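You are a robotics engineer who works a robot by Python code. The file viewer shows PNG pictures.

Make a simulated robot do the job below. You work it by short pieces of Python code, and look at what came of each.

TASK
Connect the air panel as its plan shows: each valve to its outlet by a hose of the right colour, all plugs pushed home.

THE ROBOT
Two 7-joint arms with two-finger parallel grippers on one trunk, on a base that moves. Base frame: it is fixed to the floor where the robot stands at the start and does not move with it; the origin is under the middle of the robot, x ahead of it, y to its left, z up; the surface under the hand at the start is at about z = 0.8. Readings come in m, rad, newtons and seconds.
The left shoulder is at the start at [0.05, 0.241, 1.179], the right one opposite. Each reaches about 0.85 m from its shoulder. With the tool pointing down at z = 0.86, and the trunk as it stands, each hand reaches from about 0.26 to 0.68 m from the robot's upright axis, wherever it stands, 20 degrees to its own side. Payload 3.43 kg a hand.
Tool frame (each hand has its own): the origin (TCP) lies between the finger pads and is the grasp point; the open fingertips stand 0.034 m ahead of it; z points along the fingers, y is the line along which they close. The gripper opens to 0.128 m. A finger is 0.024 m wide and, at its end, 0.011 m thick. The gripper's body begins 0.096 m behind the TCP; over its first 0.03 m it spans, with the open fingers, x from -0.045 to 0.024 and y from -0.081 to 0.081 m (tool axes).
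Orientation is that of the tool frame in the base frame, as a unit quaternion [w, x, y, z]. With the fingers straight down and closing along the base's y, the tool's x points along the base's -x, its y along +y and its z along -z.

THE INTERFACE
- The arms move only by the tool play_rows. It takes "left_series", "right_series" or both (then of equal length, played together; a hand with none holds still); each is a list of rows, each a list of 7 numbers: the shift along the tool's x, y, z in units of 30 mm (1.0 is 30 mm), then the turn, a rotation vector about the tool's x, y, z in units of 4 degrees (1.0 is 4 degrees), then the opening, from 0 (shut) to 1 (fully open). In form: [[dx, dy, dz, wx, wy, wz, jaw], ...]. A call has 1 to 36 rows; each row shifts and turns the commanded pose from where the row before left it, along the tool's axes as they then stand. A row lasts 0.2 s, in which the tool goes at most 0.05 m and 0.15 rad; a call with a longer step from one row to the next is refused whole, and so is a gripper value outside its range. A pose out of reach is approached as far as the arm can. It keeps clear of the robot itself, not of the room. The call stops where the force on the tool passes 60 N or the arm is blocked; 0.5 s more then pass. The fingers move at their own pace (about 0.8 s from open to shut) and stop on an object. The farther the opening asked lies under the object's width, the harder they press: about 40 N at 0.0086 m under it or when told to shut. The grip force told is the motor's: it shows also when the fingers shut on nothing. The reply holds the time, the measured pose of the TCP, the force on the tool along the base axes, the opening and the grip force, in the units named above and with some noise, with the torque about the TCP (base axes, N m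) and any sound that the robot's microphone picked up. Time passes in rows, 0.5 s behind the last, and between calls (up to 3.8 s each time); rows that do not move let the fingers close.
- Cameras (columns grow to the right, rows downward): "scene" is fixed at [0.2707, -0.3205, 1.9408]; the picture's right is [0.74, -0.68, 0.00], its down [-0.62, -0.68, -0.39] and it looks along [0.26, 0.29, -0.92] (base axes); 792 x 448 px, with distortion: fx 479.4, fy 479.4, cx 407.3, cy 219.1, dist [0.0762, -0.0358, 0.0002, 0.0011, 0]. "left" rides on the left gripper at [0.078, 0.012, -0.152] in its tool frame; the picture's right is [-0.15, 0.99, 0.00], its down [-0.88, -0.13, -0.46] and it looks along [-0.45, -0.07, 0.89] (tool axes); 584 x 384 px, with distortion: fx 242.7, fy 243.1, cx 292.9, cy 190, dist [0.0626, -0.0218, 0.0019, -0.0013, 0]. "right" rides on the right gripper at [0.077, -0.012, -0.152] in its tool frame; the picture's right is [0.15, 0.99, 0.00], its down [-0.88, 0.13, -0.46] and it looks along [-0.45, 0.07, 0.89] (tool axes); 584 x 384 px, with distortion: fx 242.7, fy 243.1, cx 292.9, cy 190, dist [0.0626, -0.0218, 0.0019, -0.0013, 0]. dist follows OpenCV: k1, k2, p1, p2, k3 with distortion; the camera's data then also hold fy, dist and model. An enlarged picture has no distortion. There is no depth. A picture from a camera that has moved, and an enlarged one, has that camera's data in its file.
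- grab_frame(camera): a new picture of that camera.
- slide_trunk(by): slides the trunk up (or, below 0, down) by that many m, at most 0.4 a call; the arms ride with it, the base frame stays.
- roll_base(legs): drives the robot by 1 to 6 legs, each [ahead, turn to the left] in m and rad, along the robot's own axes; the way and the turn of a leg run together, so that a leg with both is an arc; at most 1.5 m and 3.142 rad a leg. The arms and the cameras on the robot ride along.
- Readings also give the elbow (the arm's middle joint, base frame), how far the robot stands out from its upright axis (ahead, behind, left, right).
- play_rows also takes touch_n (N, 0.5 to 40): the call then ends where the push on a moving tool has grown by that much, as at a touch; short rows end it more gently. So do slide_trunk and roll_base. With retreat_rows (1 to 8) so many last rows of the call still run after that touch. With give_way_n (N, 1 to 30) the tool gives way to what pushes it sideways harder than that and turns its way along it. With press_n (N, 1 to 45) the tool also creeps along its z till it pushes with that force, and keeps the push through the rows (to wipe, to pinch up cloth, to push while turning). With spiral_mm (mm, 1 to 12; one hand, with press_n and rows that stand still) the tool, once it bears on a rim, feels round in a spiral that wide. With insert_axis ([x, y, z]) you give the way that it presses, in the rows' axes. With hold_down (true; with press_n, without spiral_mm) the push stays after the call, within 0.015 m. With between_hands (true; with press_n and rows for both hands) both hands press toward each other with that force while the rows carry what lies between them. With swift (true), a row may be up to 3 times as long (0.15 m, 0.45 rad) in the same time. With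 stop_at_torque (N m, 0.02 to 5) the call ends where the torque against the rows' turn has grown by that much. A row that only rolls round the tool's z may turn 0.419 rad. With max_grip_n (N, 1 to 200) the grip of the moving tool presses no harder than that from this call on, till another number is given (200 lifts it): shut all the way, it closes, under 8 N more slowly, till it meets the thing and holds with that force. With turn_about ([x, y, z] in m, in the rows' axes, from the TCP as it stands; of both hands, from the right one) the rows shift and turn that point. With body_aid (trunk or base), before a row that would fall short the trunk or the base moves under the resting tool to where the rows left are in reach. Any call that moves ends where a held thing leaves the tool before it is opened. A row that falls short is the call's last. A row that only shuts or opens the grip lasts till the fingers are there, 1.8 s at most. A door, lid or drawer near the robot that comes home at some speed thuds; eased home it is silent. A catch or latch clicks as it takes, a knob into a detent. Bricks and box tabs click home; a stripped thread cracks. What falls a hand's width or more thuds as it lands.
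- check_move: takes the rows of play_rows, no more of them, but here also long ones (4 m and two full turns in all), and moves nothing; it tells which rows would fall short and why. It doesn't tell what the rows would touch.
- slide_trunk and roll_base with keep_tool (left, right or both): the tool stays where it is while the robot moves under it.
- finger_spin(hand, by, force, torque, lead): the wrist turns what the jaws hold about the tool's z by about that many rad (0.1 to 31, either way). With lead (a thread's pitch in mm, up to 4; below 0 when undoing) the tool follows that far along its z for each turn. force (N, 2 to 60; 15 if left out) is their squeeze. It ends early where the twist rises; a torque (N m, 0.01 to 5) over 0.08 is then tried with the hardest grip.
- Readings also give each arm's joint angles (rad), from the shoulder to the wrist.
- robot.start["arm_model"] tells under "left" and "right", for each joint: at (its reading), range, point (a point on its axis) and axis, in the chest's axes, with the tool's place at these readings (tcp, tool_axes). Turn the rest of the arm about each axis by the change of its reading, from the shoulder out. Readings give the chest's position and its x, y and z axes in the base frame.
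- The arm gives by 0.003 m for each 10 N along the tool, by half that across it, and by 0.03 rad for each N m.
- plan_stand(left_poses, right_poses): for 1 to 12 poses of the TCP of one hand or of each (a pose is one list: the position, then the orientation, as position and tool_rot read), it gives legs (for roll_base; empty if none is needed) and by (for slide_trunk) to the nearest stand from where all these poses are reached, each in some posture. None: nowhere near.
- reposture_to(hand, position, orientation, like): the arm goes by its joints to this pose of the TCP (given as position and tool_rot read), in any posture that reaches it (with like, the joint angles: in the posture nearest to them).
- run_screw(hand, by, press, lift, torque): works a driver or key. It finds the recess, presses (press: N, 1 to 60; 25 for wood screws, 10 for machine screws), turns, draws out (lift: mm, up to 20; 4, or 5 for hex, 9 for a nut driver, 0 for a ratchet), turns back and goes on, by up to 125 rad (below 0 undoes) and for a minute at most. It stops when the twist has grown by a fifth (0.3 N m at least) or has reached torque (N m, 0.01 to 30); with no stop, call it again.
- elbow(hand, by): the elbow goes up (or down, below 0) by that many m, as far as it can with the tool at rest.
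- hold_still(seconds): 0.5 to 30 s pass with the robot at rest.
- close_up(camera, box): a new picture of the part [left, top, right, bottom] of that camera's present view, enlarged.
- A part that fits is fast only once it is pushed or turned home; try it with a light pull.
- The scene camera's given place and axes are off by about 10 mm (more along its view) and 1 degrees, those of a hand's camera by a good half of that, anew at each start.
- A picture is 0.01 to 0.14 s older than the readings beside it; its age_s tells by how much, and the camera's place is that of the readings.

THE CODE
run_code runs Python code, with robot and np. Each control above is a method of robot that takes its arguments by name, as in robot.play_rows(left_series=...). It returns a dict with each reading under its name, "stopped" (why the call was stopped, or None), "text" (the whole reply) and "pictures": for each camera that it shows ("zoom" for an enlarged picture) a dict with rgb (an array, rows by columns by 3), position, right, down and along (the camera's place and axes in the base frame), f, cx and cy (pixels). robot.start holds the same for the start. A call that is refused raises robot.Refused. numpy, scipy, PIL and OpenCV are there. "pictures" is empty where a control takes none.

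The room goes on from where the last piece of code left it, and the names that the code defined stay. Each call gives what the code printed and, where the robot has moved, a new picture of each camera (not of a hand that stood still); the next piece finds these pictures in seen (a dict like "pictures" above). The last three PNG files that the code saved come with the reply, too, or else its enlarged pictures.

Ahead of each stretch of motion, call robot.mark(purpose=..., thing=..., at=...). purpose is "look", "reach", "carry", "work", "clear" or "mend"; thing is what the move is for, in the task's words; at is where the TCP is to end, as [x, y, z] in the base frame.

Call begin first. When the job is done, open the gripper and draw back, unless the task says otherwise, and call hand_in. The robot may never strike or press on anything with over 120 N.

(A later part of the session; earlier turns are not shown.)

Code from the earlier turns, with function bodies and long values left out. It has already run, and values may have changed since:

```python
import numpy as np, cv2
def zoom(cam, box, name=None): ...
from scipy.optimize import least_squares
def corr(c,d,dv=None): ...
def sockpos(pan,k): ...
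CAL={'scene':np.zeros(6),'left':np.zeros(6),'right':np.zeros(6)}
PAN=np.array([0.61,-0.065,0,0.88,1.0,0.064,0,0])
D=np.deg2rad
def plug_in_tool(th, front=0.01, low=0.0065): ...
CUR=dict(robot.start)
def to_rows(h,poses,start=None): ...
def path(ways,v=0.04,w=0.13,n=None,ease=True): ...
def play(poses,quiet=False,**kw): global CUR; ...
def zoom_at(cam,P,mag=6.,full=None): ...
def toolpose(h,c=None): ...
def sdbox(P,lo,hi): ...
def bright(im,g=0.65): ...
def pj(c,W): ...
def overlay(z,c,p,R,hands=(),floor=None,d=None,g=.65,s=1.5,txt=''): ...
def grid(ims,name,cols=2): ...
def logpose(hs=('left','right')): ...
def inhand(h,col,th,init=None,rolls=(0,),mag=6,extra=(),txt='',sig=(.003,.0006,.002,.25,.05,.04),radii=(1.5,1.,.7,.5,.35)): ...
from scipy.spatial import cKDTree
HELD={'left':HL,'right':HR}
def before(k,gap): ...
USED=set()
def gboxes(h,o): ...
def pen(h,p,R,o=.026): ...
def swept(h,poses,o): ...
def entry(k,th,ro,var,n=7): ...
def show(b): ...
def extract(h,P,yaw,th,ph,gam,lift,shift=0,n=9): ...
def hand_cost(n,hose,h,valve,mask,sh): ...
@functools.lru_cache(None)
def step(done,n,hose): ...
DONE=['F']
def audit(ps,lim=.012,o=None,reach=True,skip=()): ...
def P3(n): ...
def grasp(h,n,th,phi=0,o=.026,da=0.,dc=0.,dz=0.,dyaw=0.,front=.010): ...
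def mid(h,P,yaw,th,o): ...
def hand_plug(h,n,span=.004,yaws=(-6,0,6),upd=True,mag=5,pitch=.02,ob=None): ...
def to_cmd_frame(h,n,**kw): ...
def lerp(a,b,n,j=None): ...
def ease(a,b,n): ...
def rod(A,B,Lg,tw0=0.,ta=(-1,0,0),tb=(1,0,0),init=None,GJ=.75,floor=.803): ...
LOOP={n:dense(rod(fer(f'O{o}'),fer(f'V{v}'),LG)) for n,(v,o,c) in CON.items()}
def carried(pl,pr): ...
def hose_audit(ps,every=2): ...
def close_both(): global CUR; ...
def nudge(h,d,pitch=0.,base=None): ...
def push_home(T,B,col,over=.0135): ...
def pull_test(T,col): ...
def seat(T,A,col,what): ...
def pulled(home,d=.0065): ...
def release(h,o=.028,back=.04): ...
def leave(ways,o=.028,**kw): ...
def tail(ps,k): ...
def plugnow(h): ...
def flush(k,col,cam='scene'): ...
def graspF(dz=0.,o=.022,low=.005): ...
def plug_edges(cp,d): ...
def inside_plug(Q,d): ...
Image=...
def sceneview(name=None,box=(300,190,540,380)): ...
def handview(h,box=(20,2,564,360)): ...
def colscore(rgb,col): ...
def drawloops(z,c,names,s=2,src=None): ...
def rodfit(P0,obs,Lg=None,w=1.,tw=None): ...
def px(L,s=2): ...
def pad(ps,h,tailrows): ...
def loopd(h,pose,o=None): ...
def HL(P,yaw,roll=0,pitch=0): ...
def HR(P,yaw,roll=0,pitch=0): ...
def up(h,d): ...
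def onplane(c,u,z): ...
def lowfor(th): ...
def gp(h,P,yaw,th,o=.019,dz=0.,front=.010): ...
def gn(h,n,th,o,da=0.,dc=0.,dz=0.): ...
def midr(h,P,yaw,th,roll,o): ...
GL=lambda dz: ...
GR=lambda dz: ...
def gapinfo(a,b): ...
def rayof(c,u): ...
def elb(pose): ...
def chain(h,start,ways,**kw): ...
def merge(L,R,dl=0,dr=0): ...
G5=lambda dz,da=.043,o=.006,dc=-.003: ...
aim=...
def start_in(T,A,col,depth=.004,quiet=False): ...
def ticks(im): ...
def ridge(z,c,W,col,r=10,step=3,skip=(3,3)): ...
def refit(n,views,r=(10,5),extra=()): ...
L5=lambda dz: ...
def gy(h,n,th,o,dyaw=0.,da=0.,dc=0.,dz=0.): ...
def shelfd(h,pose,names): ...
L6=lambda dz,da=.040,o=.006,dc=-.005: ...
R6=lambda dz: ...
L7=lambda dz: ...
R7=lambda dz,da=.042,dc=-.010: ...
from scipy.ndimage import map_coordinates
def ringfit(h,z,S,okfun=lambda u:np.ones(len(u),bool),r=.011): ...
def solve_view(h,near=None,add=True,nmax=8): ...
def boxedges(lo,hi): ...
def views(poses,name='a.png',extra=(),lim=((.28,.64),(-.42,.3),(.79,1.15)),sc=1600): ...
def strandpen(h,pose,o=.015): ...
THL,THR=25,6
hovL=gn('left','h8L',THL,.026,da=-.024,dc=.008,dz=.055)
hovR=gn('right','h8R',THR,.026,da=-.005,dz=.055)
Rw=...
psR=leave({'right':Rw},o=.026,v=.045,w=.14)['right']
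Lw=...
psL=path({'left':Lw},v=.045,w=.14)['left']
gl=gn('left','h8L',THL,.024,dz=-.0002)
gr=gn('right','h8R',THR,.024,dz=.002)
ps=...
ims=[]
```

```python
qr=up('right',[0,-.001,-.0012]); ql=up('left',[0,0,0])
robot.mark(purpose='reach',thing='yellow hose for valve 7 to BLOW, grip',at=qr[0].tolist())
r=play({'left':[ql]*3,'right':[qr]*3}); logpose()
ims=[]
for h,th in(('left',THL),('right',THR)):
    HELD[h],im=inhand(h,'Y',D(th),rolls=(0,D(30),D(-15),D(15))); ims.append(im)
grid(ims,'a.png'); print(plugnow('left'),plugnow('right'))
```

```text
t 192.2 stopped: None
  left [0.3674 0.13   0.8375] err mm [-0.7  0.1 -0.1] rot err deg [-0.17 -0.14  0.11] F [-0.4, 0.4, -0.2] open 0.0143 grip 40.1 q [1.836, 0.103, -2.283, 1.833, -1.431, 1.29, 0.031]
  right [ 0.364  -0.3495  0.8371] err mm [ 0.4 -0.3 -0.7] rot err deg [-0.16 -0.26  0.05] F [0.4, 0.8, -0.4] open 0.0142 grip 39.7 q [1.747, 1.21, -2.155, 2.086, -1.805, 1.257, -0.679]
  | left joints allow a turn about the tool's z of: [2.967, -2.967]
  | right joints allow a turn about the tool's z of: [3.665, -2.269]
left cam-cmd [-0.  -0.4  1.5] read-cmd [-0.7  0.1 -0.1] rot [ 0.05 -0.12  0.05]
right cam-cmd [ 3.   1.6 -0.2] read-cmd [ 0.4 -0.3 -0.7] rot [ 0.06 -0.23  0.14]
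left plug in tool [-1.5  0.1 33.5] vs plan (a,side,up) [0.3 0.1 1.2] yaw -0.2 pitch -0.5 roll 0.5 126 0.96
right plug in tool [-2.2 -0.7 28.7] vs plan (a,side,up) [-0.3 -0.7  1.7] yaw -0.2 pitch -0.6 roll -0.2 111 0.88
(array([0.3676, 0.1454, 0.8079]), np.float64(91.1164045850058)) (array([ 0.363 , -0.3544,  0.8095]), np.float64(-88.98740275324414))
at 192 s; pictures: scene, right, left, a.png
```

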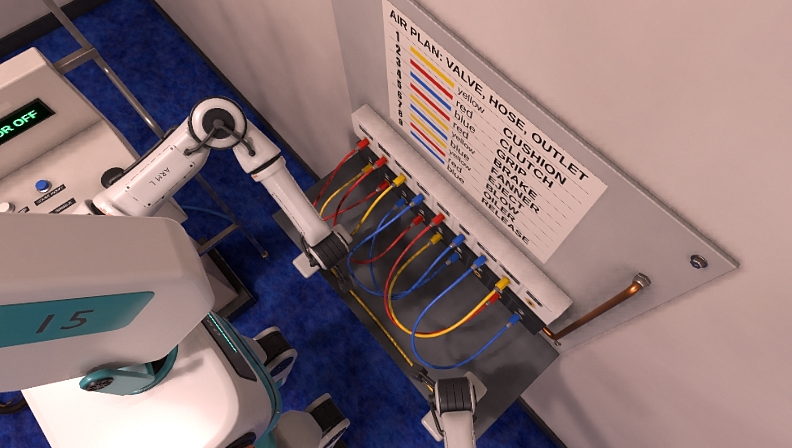

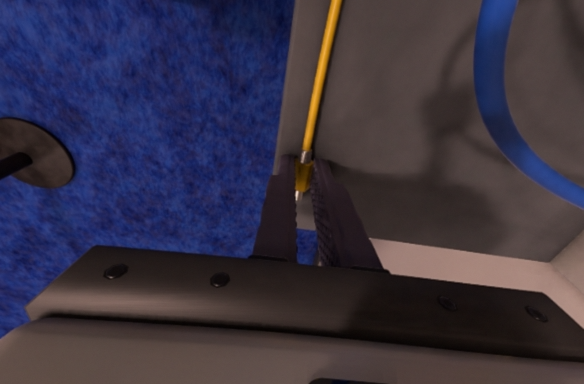

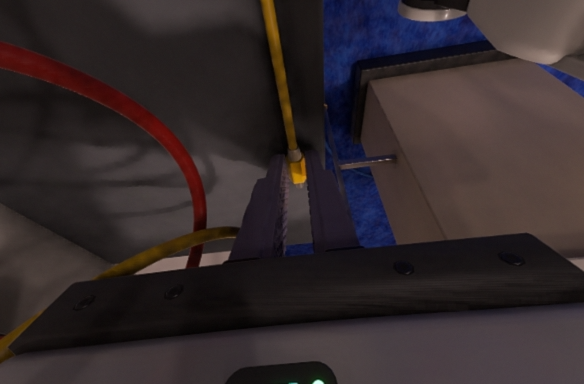

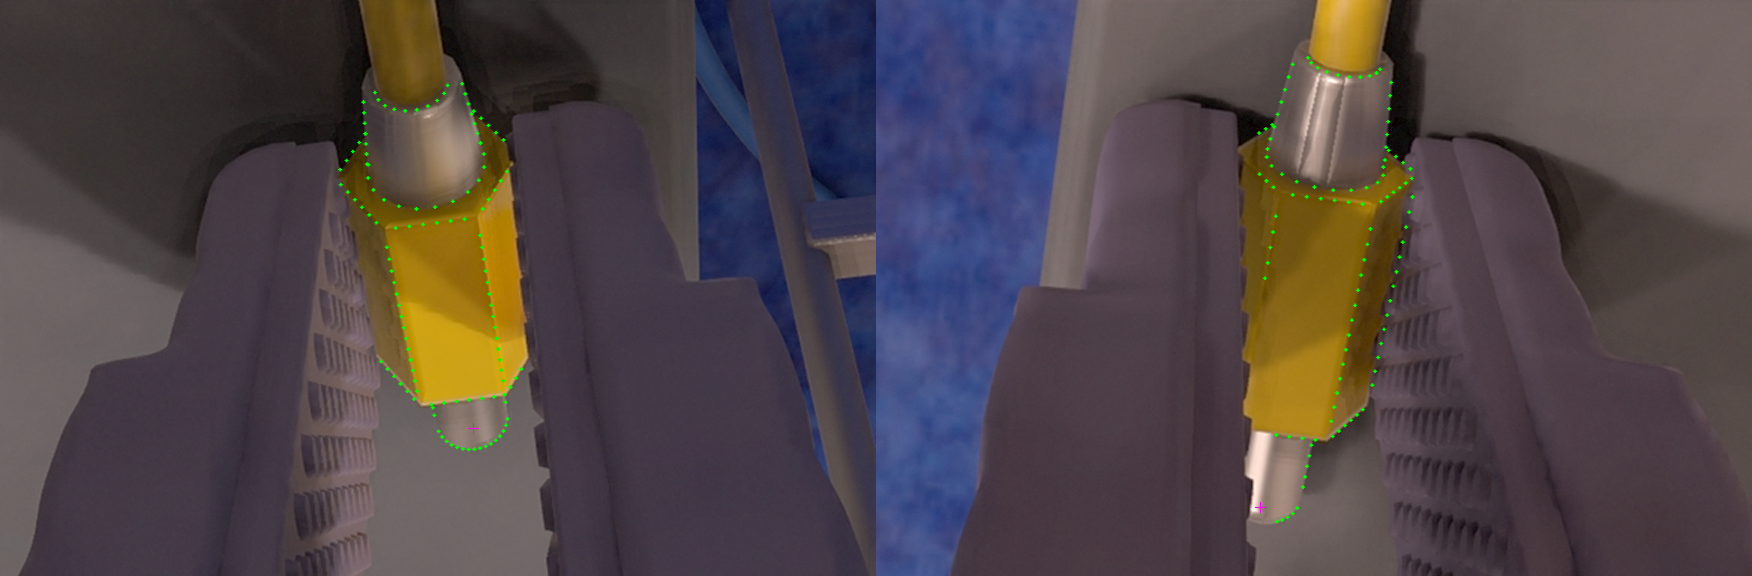

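```python
RO=-16
Lw=[HL((.362,.134,.832),91),HL((.345,.102,.90),88),HL((.338,.072,.97),80),HL((.352,.04,1.04),64),HL((.41,-.03,1.08),40,-4),HL((.48,-.105,1.08),15,-11),HL((.522,-.143,1.05),3,RO),HL((.538,-.163,.98),0,RO),HL(before('V7',.009),0,RO)]
Rw=[HR((.359,-.354,.834),-88),HR((.346,-.354,.90),-82),HR((.34,-.355,.97),-72),HR((.358,-.355,1.04),-58),HR((.415,-.35,1.075),-36),HR((.48,-.328,1.072),-14),HR((.522,-.308,1.055),-4),HR((.542,-.30,1.04),0),HR(before('O9',.009),0)]
ps=path({'left':Lw,'right':Rw},v=.036,w=.13)
audit(ps); print([elb(q) for q in ps['left']]); hose_audit(ps,2)
for i,q in enumerate(ps['left']): print(i,(q[0]+q[1]@HELD['left'][0]).round(3),loopd('left',q),gapinfo(q,ps['right'][i])[0])
N=len(ps['left'])
views([('left',ps['left'][-1]),('right',ps['right'][-1])],extra=[carried(ps['left'][i],ps['right'][i])[0] for i in range(1,N,3)]+[carried(ps['left'][-1],ps['right'][-1])[0]],lim=((.2,.64),(-.42,.2),(.79,1.15)))
```

```text
left 22 rows; room {} loops {'F': (4, 'body', 1), 'D': (-10, 'f3', 0), 'A': (-25, 'body', 0), 'I': (-2, 'f3', 20), 'C': (0, 'f3', 19)}
right 22 rows; room {} loops {}
hand gap 0.06 at 18
every row is in reach
[172, 188, 203, 219, 233, 244, 251, 256, 262, 269, 275, 279, 281, 281, 280, 278, 277, 284, 291, 301, 312, 317]
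0 span 0.449 low [ 0.361 -0.108  0.788] mid [ 0.361 -0.108  0.788] minx 0.359 {'C': 0.108, 'E': 0.147, 'F': 0.136, 'H': 0.129, 'D': 0.091, 'A': 0.098, 'I': 0.105, 'B': 0.097}
2 span 0.421 low [ 0.332 -0.122  0.805] mid [ 0.332 -0.122  0.805] minx 0.332 {'C': 0.086, 'E': 0.133, 'F': 0.099, 'H': 0.114, 'D': 0.048, 'A': 0.059, 'I': 0.074, 'B': 0.082}
4 span 0.396 low [ 0.288 -0.136  0.852] mid [ 0.288 -0.136  0.852] minx 0.288 {'C': 0.091, 'E': 0.118, 'F': 0.063, 'H': 0.117, 'D': 0.054, 'A': 0.049, 'I': 0.071, 'B': 0.091}
6 span 0.373 low [ 0.248 -0.15   0.925] mid [ 0.248 -0.15   0.925] minx 0.248 {'C': 0.125, 'E': 0.131, 'F': 0.066, 'H': 0.118, 'D': 0.106, 'A': 0.076, 'I': 0.099, 'B': 0.117}
8 span 0.346 low [ 0.235 -0.167  0.983] mid [ 0.235 -0.167  0.983] minx 0.235 {'C': 0.151, 'E': 0.144, 'F': 0.083, 'H': 0.123, 'D': 0.152, 'A': 0.105, 'I': 0.126, 'B': 0.153}
10 span 0.308 low [ 0.244 -0.186  1.012] mid [ 0.244 -0.186  1.012] minx 0.244 {'C': 0.143, 'E': 0.142, 'F': 0.098, 'H': 0.104, 'D': 0.188, 'A': 0.125, 'I': 0.135, 'B': 0.191}
12 span 0.269 low [ 0.262 -0.202  1.017] mid [ 0.262 -0.202  1.017] minx 0.262 {'C': 0.109, 'E': 0.129, 'F': 0.109, 'H': 0.081, 'D': 0.191, 'A': 0.143, 'I': 0.125, 'B': 0.224}
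14 span 0.225 low [ 0.285 -0.213  1.016] mid [ 0.285 -0.213  1.016] minx 0.285 {'C': 0.076, 'E': 0.11, 'F': 0.126, 'H': 0.076, 'D': 0.197, 'A': 0.169, 'I': 0.096, 'B': 0.26}
16 span 0.171 low [ 0.321 -0.223  0.997] mid [ 0.321 -0.223  0.997] minx 0.321 {'C': 0.039, 'E': 0.072, 'F': 0.131, 'H': 0.074, 'D': 0.196, 'A': 0.196, 'I': 0.05, 'B': 0.287}
18 span 0.149 low [ 0.348 -0.203  0.957] mid [ 0.339 -0.243  0.961] minx 0.339 {'C': 0.031, 'E': 0.016, 'F': 0.089, 'H': 0.037, 'D': 0.176, 'A': 0.208, 'I': 0.023, 'B': 0.291}
20 span 0.157 low [ 0.39  -0.195  0.914] mid [ 0.354 -0.261  0.938] minx 0.354 {'C': 0.075, 'E': 0.043, 'F': 0.059, 'H': 0.006, 'D': 0.173, 'A': 0.239, 'I': 0.02, 'B': 0.297}
0 [0.364 0.138 0.824] {'F': {'body': 27, 'cam': 5, 'stalk': 12, 'wrist': 11}, 'D': {'f3': -10, 'body': 3, 'lump': 14}, 'A': {'f3': -7, 'body': -25, 'lump': 14, 'wrist': -1}, 'B': {'lump': 16}} (193, 'cam', 'cam')
1 [0.356 0.124 0.853] {'F': {'body': 4, 'cam': 32, 'wrist': 17}, 'D': {'f3': -2, 'body': 31}, 'A': {'f1': 23, 'f3': -5, 'body': -15, 'lump': 30, 'wrist': 20}, 'B': {'lump': 31}} (178, 'cam', 'cam')
2 [0.349 0.11  0.882] {'F': {'body': 4, 'wrist': 31}, 'D': {'f1': 13, 'f3': 7}, 'A': {'f1': 10, 'f3': 2, 'body': 10}} (165, 'cam', 'cam')
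3 [0.343 0.097 0.912] {'F': {'body': 21}, 'D': {'f1': 19, 'f3': 29}, 'A': {'f1': 13, 'f3': 13}} (153, 'cam', 'cam')
4 [0.339 0.084 0.943] {'D': {'f1': 28}, 'A': {'f1': 18}} (142, 'cam', 'cam')
5 [0.338 0.071 0.973] {'A': {'f1': 32}} (134, 'cam', 'cam')
6 [0.343 0.058 1.007] {} (129, 'cam', 'cam')
7 [0.35  0.044 1.036] {} (130, 'cam', 'cam')
8 [0.361 0.027 1.053] {} (131, 'cam', 'cam')
9 [0.377 0.007 1.068] {} (130, 'wrist', 'cam')
10 [ 0.396 -0.014  1.077] {} (131, 'wrist', 'cam')
11 [ 0.414 -0.035  1.08 ] {} (134, 'wrist', 'cam')
12 [ 0.432 -0.054  1.08 ] {} (132, 'body', 'body')
13 [ 0.45  -0.074  1.08 ] {} (120, 'body', 'body')
14 [ 0.469 -0.094  1.08 ] {} (106, 'body', 'body')
15 [ 0.491 -0.115  1.077] {} (92, 'body', 'body')
16 [ 0.515 -0.136  1.059] {'C': {'f1': 19}, 'I': {'f1': 32}} (76, 'body', 'body')
17 [ 0.527 -0.149  1.035] {'C': {'f1': 8}, 'I': {'f1': 6}} (63, 'body', 'body')
18 [ 0.533 -0.158  1.002] {'C': {'f1': 7, 'f3': 3}, 'I': {'f1': 5, 'f3': 11}} (58, 'body', 'body')
19 [ 0.541 -0.166  0.97 ] {'C': {'f1': 26, 'f3': 0}, 'I': {'f1': 13, 'f3': -1}} (58, 'body', 'body')
20 [ 0.55  -0.175  0.939] {'C': {'f3': 1, 'body': 18, 'lump': 29}, 'H': {'body': 19}, 'I': {'f3': -2, 'body': 24}} (63, 'body', 'body')
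21 [ 0.555 -0.179  0.926] {'C': {'f3': 1, 'body': 3, 'lump': 16}, 'H': {'body': 19}, 'I': {'f3': -2, 'body': 9, 'lump': 29}} (69, 'body', 'body')
at 192 s; pictures: scene, a.png
```

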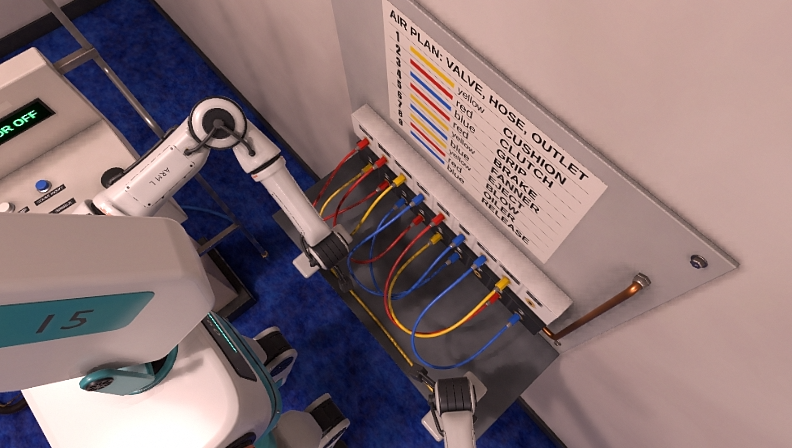

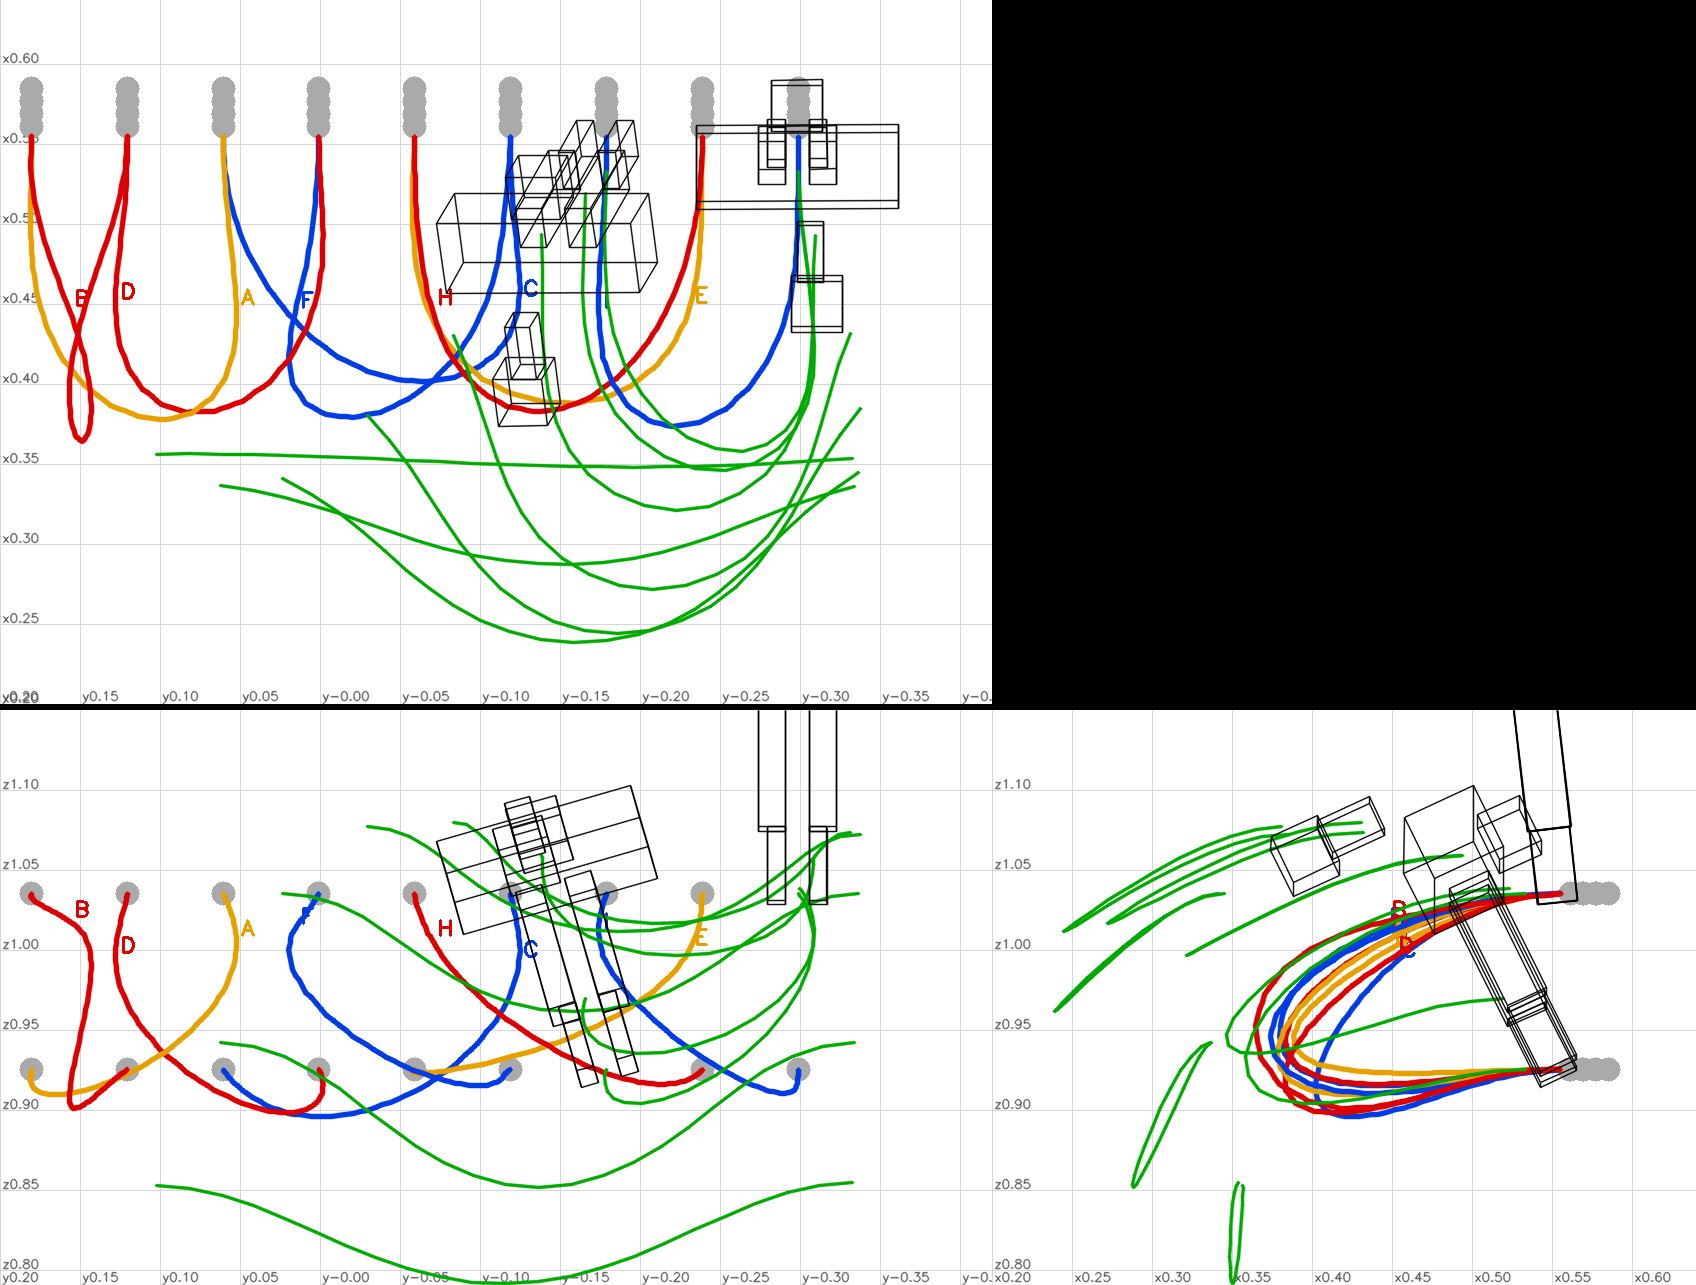

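```python
z=zoom('scene',[280,190,420,300]); Image.fromarray(cv2.resize(z['rgb'],None,fx=1.6,fy=1.6,interpolation=cv2.INTER_CUBIC)).save('b.png')
```

```text
at 192 s; pictures: b.png
```

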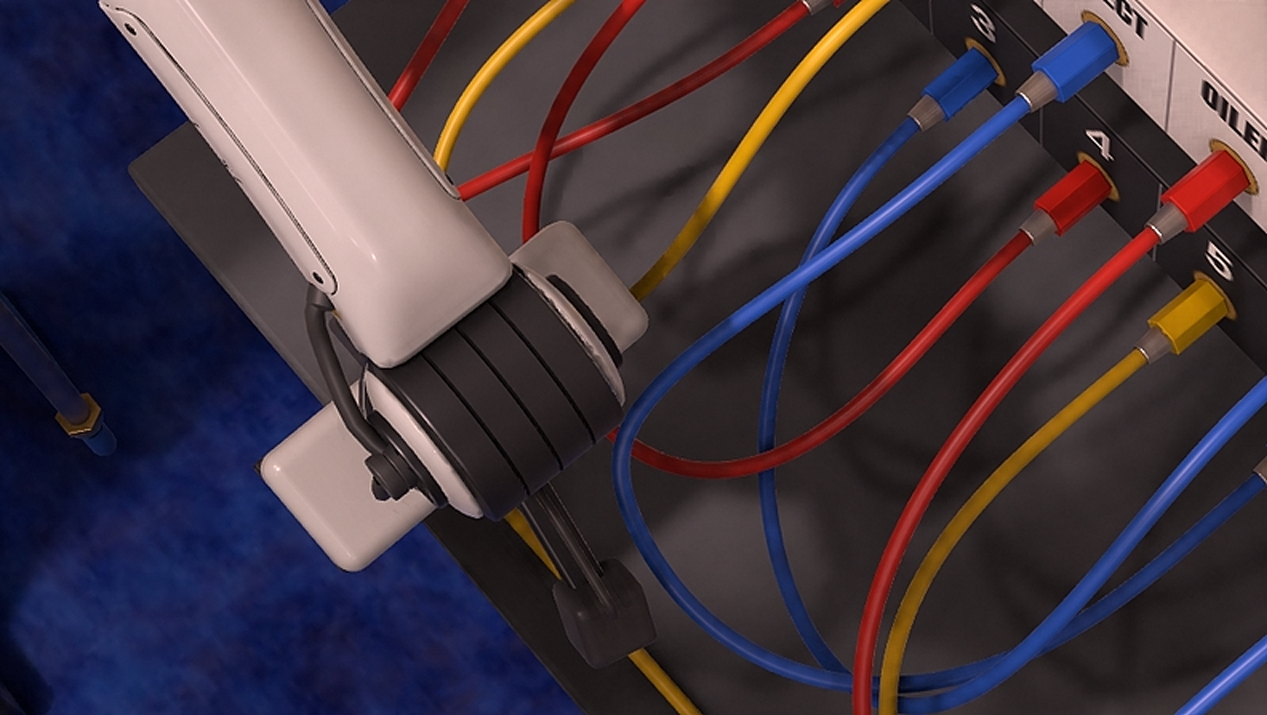

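```python
ps=path({'left':Lw[:6]+[HL((.52,-.141,1.056),3,RO)],'right':Rw[:7]},v=.034,w=.13)
robot.mark(purpose='carry',thing='yellow hose, valve 7 to BLOW',at=Lw[-1][0].tolist())
r=play(ps); logpose()
ims=[]
for h,th in(('left',THL),('right',THR)):
    HELD[h],im=inhand(h,'Y',D(th),init=HELD[h],sig=(.001,.0006,.001,.25,.05,.04)); ims.append(im)
grid(ims,'a.png')
```

```text
t 196.3 stopped: None
  left [ 0.5013 -0.1323  1.0845] err mm [-2.5  1.5  0. ] rot err deg [ 0.17 -0.41 -0.3 ] F [-0.3, 0.9, -0.1] open 0.0142 grip 40.5 q [1.983, -0.024, -1.691, 1.44, -1.599, 1.216, -1.508]
  right [ 0.5194 -0.3075  1.0819] err mm [ 2.8 -0.5 -1.4] rot err deg [ 0.19 -0.3   0.32] F [-0.6, -0.2, 0.3] open 0.0142 grip 39.9 q [2.014, 0.883, -1.773, 1.534, -1.372, 1.63, -2.445]
  | left joints allow a turn about the tool's z of: [1.396, -4.538]
  | right joints allow a turn about the tool's z of: [5.585, -0.524]
left cam-cmd [-2.3 -0.5 -0.7] read-cmd [-2.5  1.5  0. ] rot [ 0.1  -0.36 -0.32]
right cam-cmd [ 1.6  0.5 -0.8] read-cmd [ 2.8 -0.5 -1.4] rot [ 0.15 -0.11  0.29]
left plug in tool [-1.6  0.1 34.1] vs plan (a,side,up) [0.6 0.1 0.7] yaw 0.3 pitch -0.4 roll -0.0 124 0.85
right plug in tool [-2.5 -0.6 29.4] vs plan (a,side,up) [ 0.1 -0.6  1.1] yaw -0.4 pitch -0.0 roll -0.2 103 0.85
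at 197 s; pictures: scene, right, left, a.png
```

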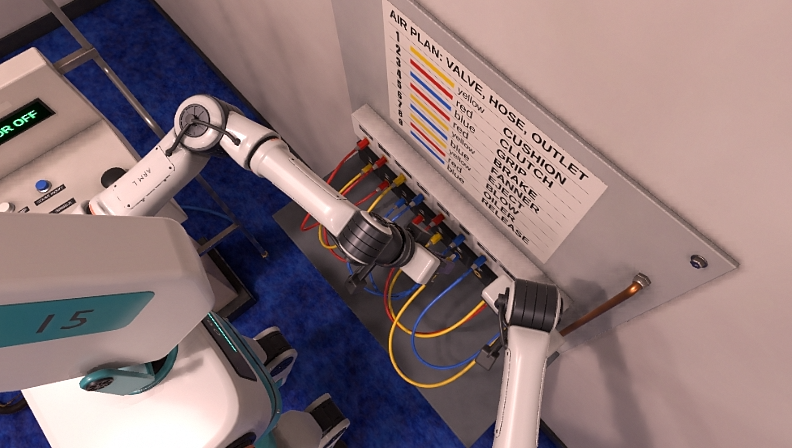

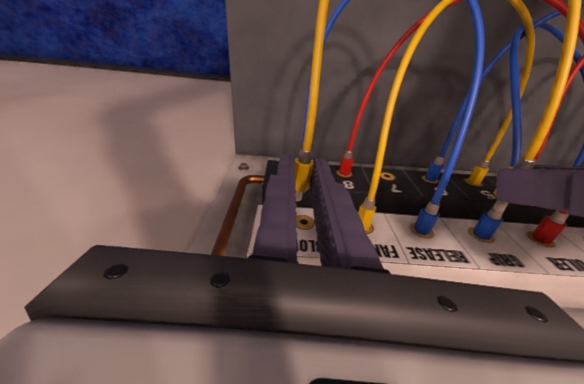

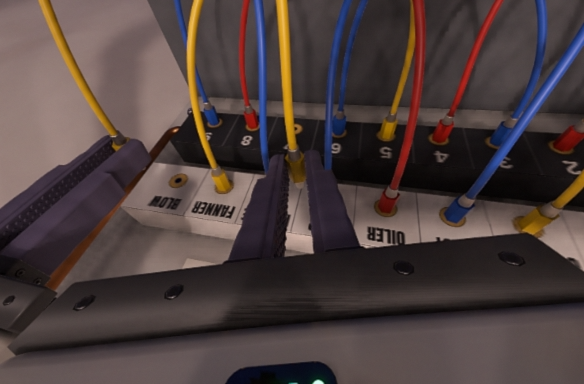

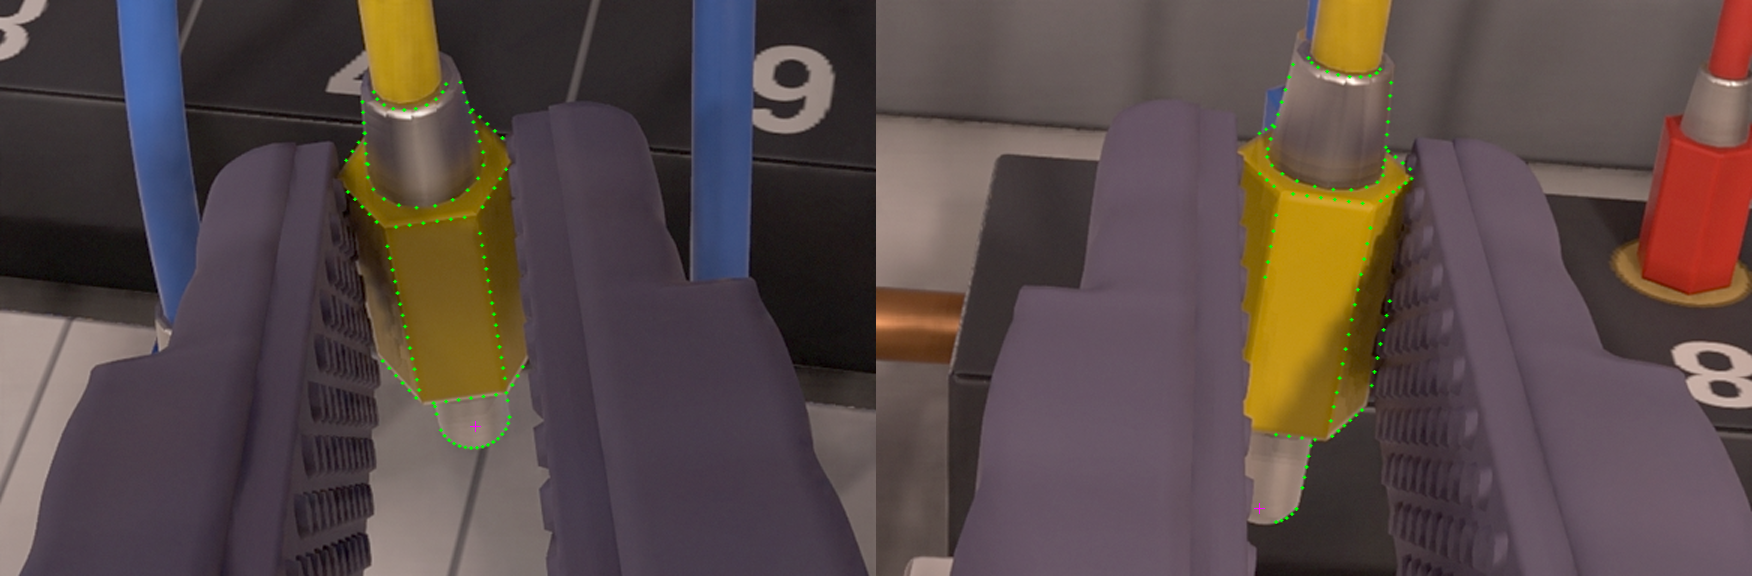

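```python
L2=[HL((.527,-.149,1.03),1,RO),HL((.538,-.163,.98),0,RO),HL((.55,-.1755,.938),0,RO),HL(before('V7',.009),0,RO)]
R2=[HR((.53,-.304,1.048),-2),HR((.542,-.30,1.04),0),HR((.551,-.299,1.0365),0),HR(before('O9',.009),0)]
ps=path({'left':L2,'right':R2},v=.018,w=.13)
audit(ps)
robot.mark(purpose='carry',thing='yellow hose, valve 7 to BLOW',at=L2[-1][0].tolist())
r=play(ps); logpose()
SF=robot.grab_frame(camera='scene')['pictures']['scene']
AL=aim('left','V7','Y'); AR=aim('right','O9','Y')
grid(AL['ims']+AR['ims'],'a.png')
```

```text
left 9 rows; room {} loops {'C': (0, 'f3', 3), 'I': (-2, 'f3', 6)}
right 9 rows; room {} loops {}
hand gap 0.061 at 3
every row is in reach
t 199.2 stopped: None
  left [ 0.5366 -0.1722  0.9546] err mm [-2.2 -1.6 -0. ] rot err deg [-0.28 -0.15 -0.18] F [-0.2, 0.4, 0.2] open 0.0142 grip 40.0 q [1.728, -0.169, -1.845, 1.223, -1.758, 1.012, -1.571]
  right [ 0.5519 -0.2983  1.063 ] err mm [ 2.6 -0.2 -1.6] rot err deg [0.31 0.06 0.2 ] F [0.6, 0.2, -0.1] open 0.0142 grip 40.2 q [1.943, 0.789, -1.772, 1.388, -1.382, 1.593, -2.571]
  | left joints allow a turn about the tool's z of: [1.396, -4.887]
  | right joints allow a turn about the tool's z of: [5.76, -0.349]
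left cam-cmd [-3.3 -0.6 -0.4] read-cmd [-2.2 -1.6 -0. ] rot [-0.19 -0.14 -0.14]
right cam-cmd [ 2.3  0.5 -0.2] read-cmd [ 2.6 -0.2 -1.6] rot [0.06 0.04 0.32]
left V7 rings 0 None true-cmd [-3.4 -0.7 -0.3] | tip-socket hand [-11.7  -1.1  -0.7] both [-10.9  -1.5  -1.3] axis deg [-0.2  0.6] inl 0.9 0.87 moved in hand [ 1.5 -0.5 -1.3]
right O9 rings 0 None true-cmd [ 2.2  0.5 -0.1] | tip-socket hand [-6.8  0.7 -0.2] both [-6.8  0.7 -0.2] axis deg [0.3 0.2] inl 0.91 0.91 moved in hand [ 0.1  0.  -0.1]
   (hand camera only) [-6.8  0.7 -0.2]
at 199 s; pictures: scene, right, left, a.png
```

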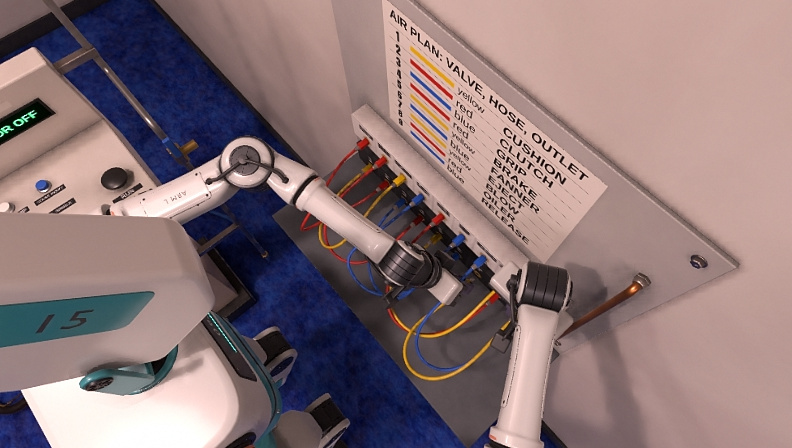

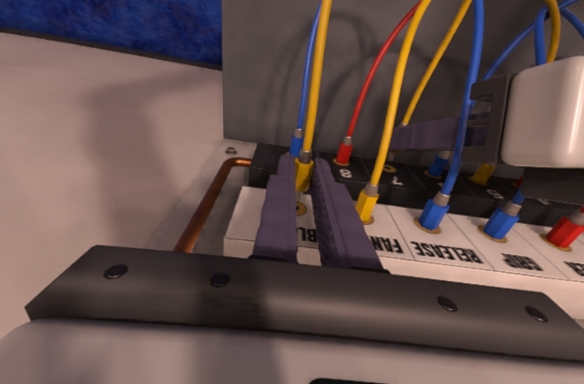

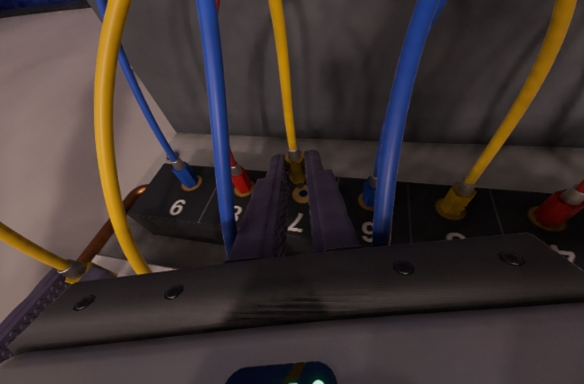

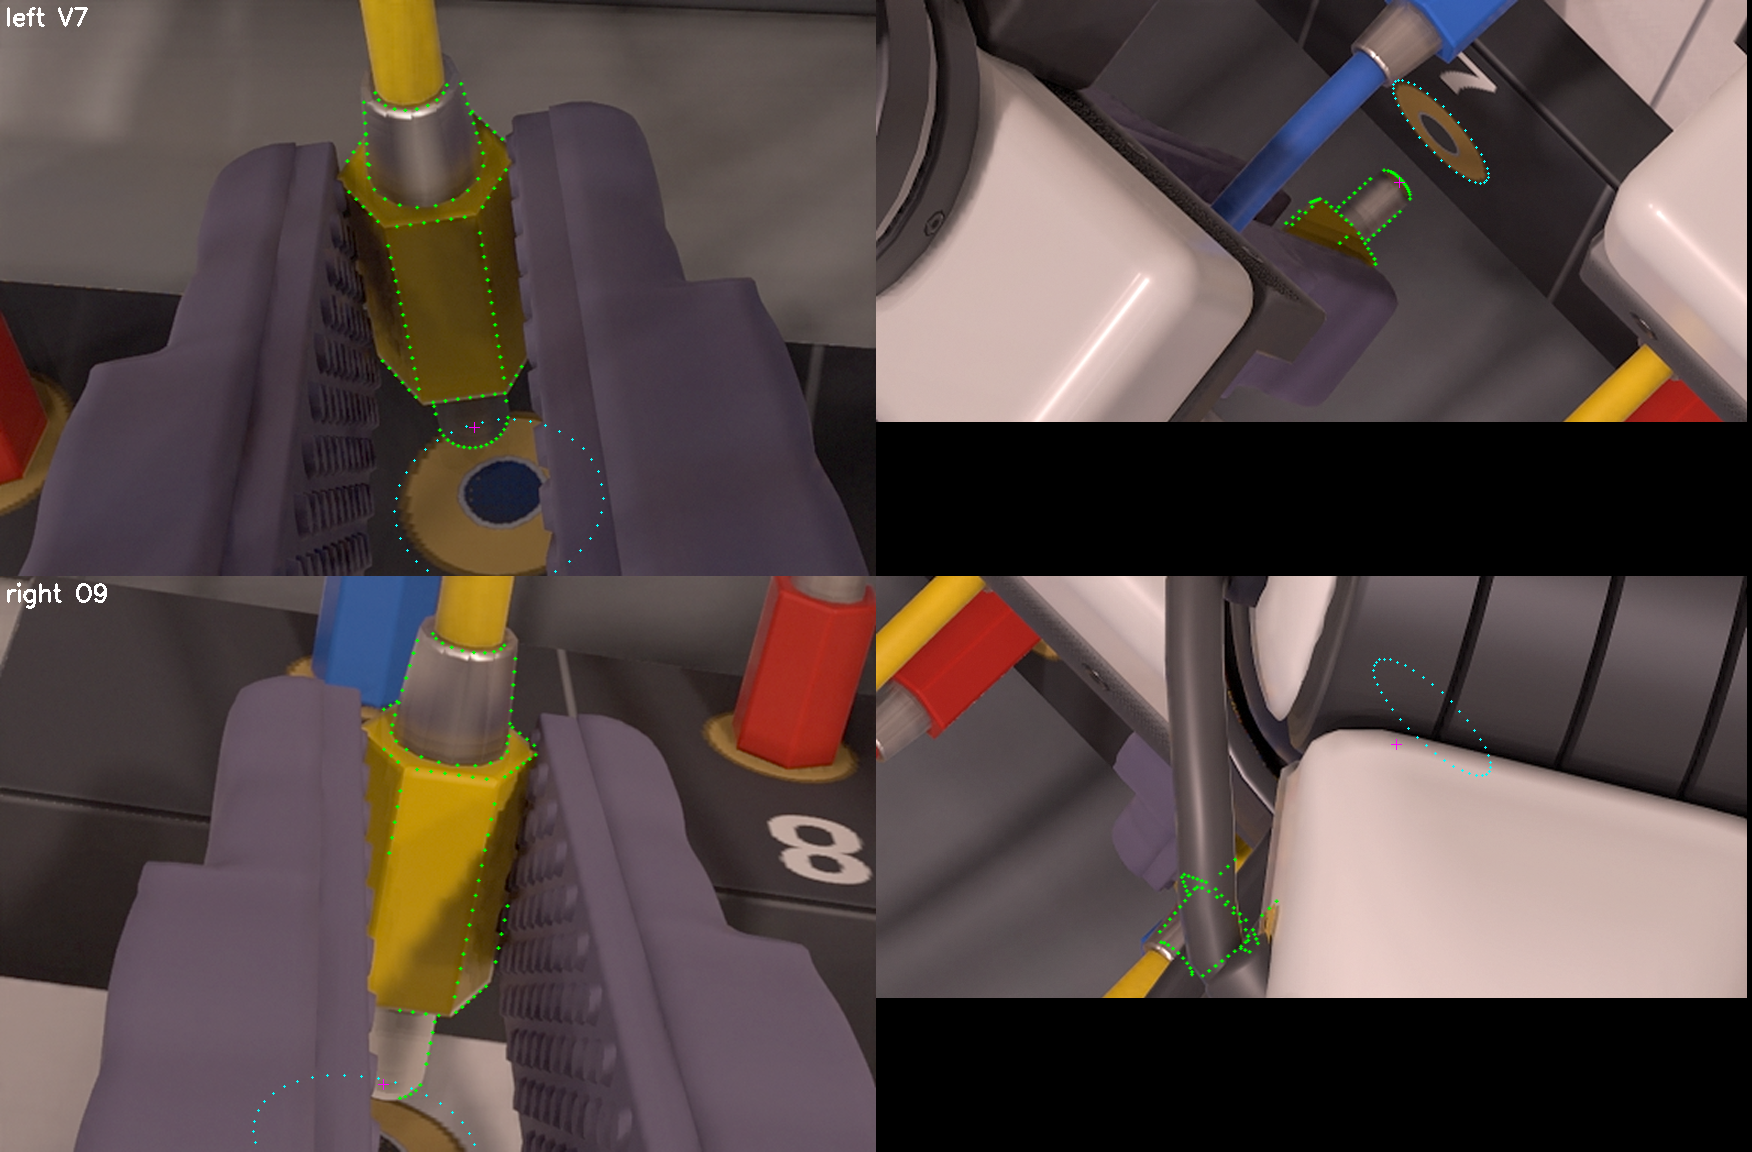

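```python
def ring_vis(h,c,P,k):
    # rays from ring points to the camera: blocked by seated plugs, loops or the grippers?
    v=c['position']-P; L=np.linalg.norm(v,axis=1); v/=L[:,None]; ok=np.ones(len(P),bool)
    for i in range(len(P)):
        W=P[i]+np.arange(.001,L[i]-.03,.002)[:,None]*v[i]
        if k in USED:
            S=sockpos(PAN,k); near=(W[:,0]>S[0]-.025); 
            if (np.hypot(W[near,1]-S[1],W[near,2]-S[2])<.0092).any(): ok[i]=False; continue
        for g in('left','right'):
            p,R=toolpose(g); Q=(W-p)@R; Bx=gboxes(g,.0142)
            if min(sdbox(Q,*Bx[b]).min() for b in('f1','f2','f3','f4','body'))<.0012: ok[i]=False
            if CUR[g+'_opening']<.017:
                pc=p+R@HELD[g][0]; a=R@HELD[g][1][:,0]; s=(W-pc)@a; rr=np.linalg.norm(W-pc-s[:,None]*a,axis=1)
                if ((np.abs(s)<.013)&(rr<.009)).any() or((np.abs(s)<.026)&(rr<.0052)).any(): ok[i]=False
        if ok[i] and cKDTree(np.vstack([LOOP[n] for n in DONE])).query(W)[0].min()<.005: ok[i]=False
    return ok
def multiring(h,ks,r=.011,x0=None,show=True):
    full=robot.grab_frame(camera=h)['pictures'][h]; t=np.linspace(0,6.283,72,endpoint=False); Z=[]
    for k in ks:
        S=sockpos(PAN,k); z=zoom_at(h,S,6,full)
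        if z is None: continue
        P=S+r*np.c_[0*t,np.cos(t),np.sin(t)]; im=cv2.GaussianBlur(z['rgb'].astype(float),(0,0),1.); f=(im[...,0]-im[...,2])/(im.sum(2)+20)
        Z.append((k,z,P,f,ring_vis(h,corr(z,CAL[h],x0),P,k)))
    x=np.zeros(6) if x0 is None else x0.copy()
    for rad in(16,8,4,3):
        O=[]
        for k,z,P,f,vis in Z:
            u=pj(corr(z,CAL[h],x),P); tg=np.roll(u,-1,0)-np.roll(u,1,0); n=np.c_[tg[:,1],-tg[:,0]]; n/=np.linalg.norm(n,axis=1)[:,None]; n*=np.sign(((u-u.mean(0))*n).sum(1))[:,None]
            s=np.arange(-rad,rad+.01,.25); Q=u[:,None]+s[None,:,None]*n[:,None]; v=map_coordinates(f,[Q[...,1],Q[...,0]],order=1,mode='nearest'); g=-(v[:,8:]-v[:,:-8]); i=g.argmax(1); ok=(g.max(1)>.03)&vis
            O.append((z,P[ok],(u+s[i+4][:,None]*n)[ok],n[ok]))
        def res(x): return np.concatenate([((pj(corr(z,CAL[h],x),P)-E)*n).sum(1)/1.2 for z,P,E,n in O if len(P)]+[x/np.r_[[.001]*3,[.001]*3]])
        so=least_squares(res,x,x_scale=.001,loss='cauchy' if rad<10 else 'soft_l1'); x=so.x
    print(h,{Z[i][0]:len(O[i][1]) for i in range(len(Z))},'med res px',np.median(np.abs(so.fun[:-6])*1.2).round(2),np.round(x*1e3,2))
    ims=[]
    for (k,z,P,f,vis),o in zip(Z,O):
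        u=pj(corr(z,CAL[h],x),P); cx,cy=np.clip(u.mean(0),100,[z['rgb'].shape[1]-100,z['rgb'].shape[0]-100]).astype(int); im=cv2.resize(bright(z['rgb'],.65)[cy-100:cy+100,cx-100:cx+100],None,fx=1.45,fy=1.45,interpolation=cv2.INTER_CUBIC)
        for q,v in zip((u-[cx-100,cy-100])*1.45+.22,vis): cv2.circle(im,(int(round(q[0])),int(round(q[1]))),1,(0,255,255) if v else (90,90,255),-1)
        cv2.putText(im,h[0]+' '+k,(3,18),0,.6,(255,255,255),2); ims.append(im)
    return x,ims
vl,il=multiring('left',['V7','V8','V9','V6','V5','V4']); vr,ir=multiring('right',['O9','O8','O7','O6','V8','V7'])
grid(il+ir,'a.png',cols=6)
```

```text
left {'V7': 29, 'V8': 23, 'V9': 20, 'V6': 18, 'V5': 48, 'V4': 48} med res px 0.52 [ 0.93 -0.21  0.13  0.29 -0.31 -1.53]
right {'O9': 21, 'O8': 15, 'O7': 48, 'O6': 49, 'V8': 49, 'V7': 39} med res px 0.51 [-0.66  0.9  -0.63 -0.25  3.55 -2.76]
at 199 s; pictures: a.png
```

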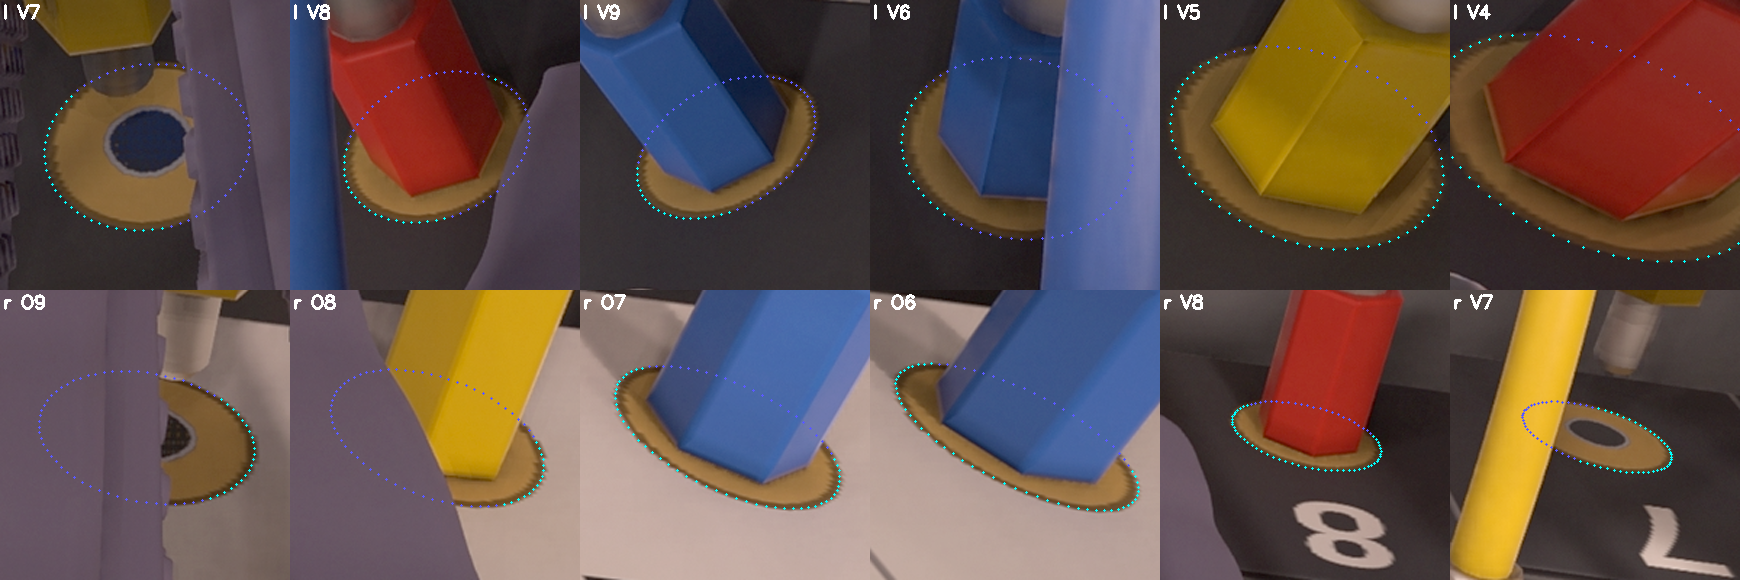

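```python
RK={'left':['V7','V8','V9','V6','V5','V4'],'right':['O9','O8','O7','O6','V8','V7']}
def solve_view(h,near=None,add=True,nmax=8):
    x,_=multiring(h,RK[h]); return x,RK[h],.5
HELD['left'],_=inhand('left','Y',D(THL),init=HELD['left'],sig=(.001,.0006,.001,.25,.05,.04))
AL=aim('left','V7','Y'); AR=aim('right','O9','Y')
# the right camera also sees the left tip from the side
S=sockpos(PAN,'V7'); z=zoom_at('right',S-[.008,0,0],6); c=corr(z,CAL['right'],vr)
tp,tR=AL['tp'],AL['tR']; ov=overlay(z,c,tp+tR@HELD['left'][0],tR@HELD['left'][1],[(tp,tR,.0142)])
grid([AL['ims'][0],AL['ims'][1],AR['ims'][0],ov],'a.png')
```

```text
left plug in tool [-2.3  0.1 35.7] vs plan (a,side,up) [ 2.   0.1 -0.5] yaw 0.2 pitch 0.0 roll 0.2 123 0.92
left {'V7': 29, 'V8': 23, 'V9': 20, 'V6': 18, 'V5': 48, 'V4': 48} med res px 0.5 [ 0.94 -0.26  0.12  0.4  -0.34 -1.42]
left V7 rings 6 0.5 true-cmd [-2.5 -1.1 -0.2] | tip-socket hand [-10.4  -1.7  -0.8] both [-11.2  -1.5  -0.2] axis deg [-0.4  0.3] inl 0.95 0.88 moved in hand [-1.1  0.3  0.9]
right {'O9': 21, 'O8': 15, 'O7': 48, 'O6': 49, 'V8': 49, 'V7': 39} med res px 0.51 [-0.65  0.97 -0.6  -0.57  3.6  -2.81]
right O9 rings 6 0.5 true-cmd [ 1.   1.1 -1. ] | tip-socket hand [-7.9  1.2 -1.3] both [-7.9  1.2 -1.3] axis deg [0.1 0. ] inl 0.94 0.94 moved in hand [ 0.2  0.  -0.2]
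   (hand camera only) [-7.9  1.2 -1.3]
at 199 s; pictures: a.png
```

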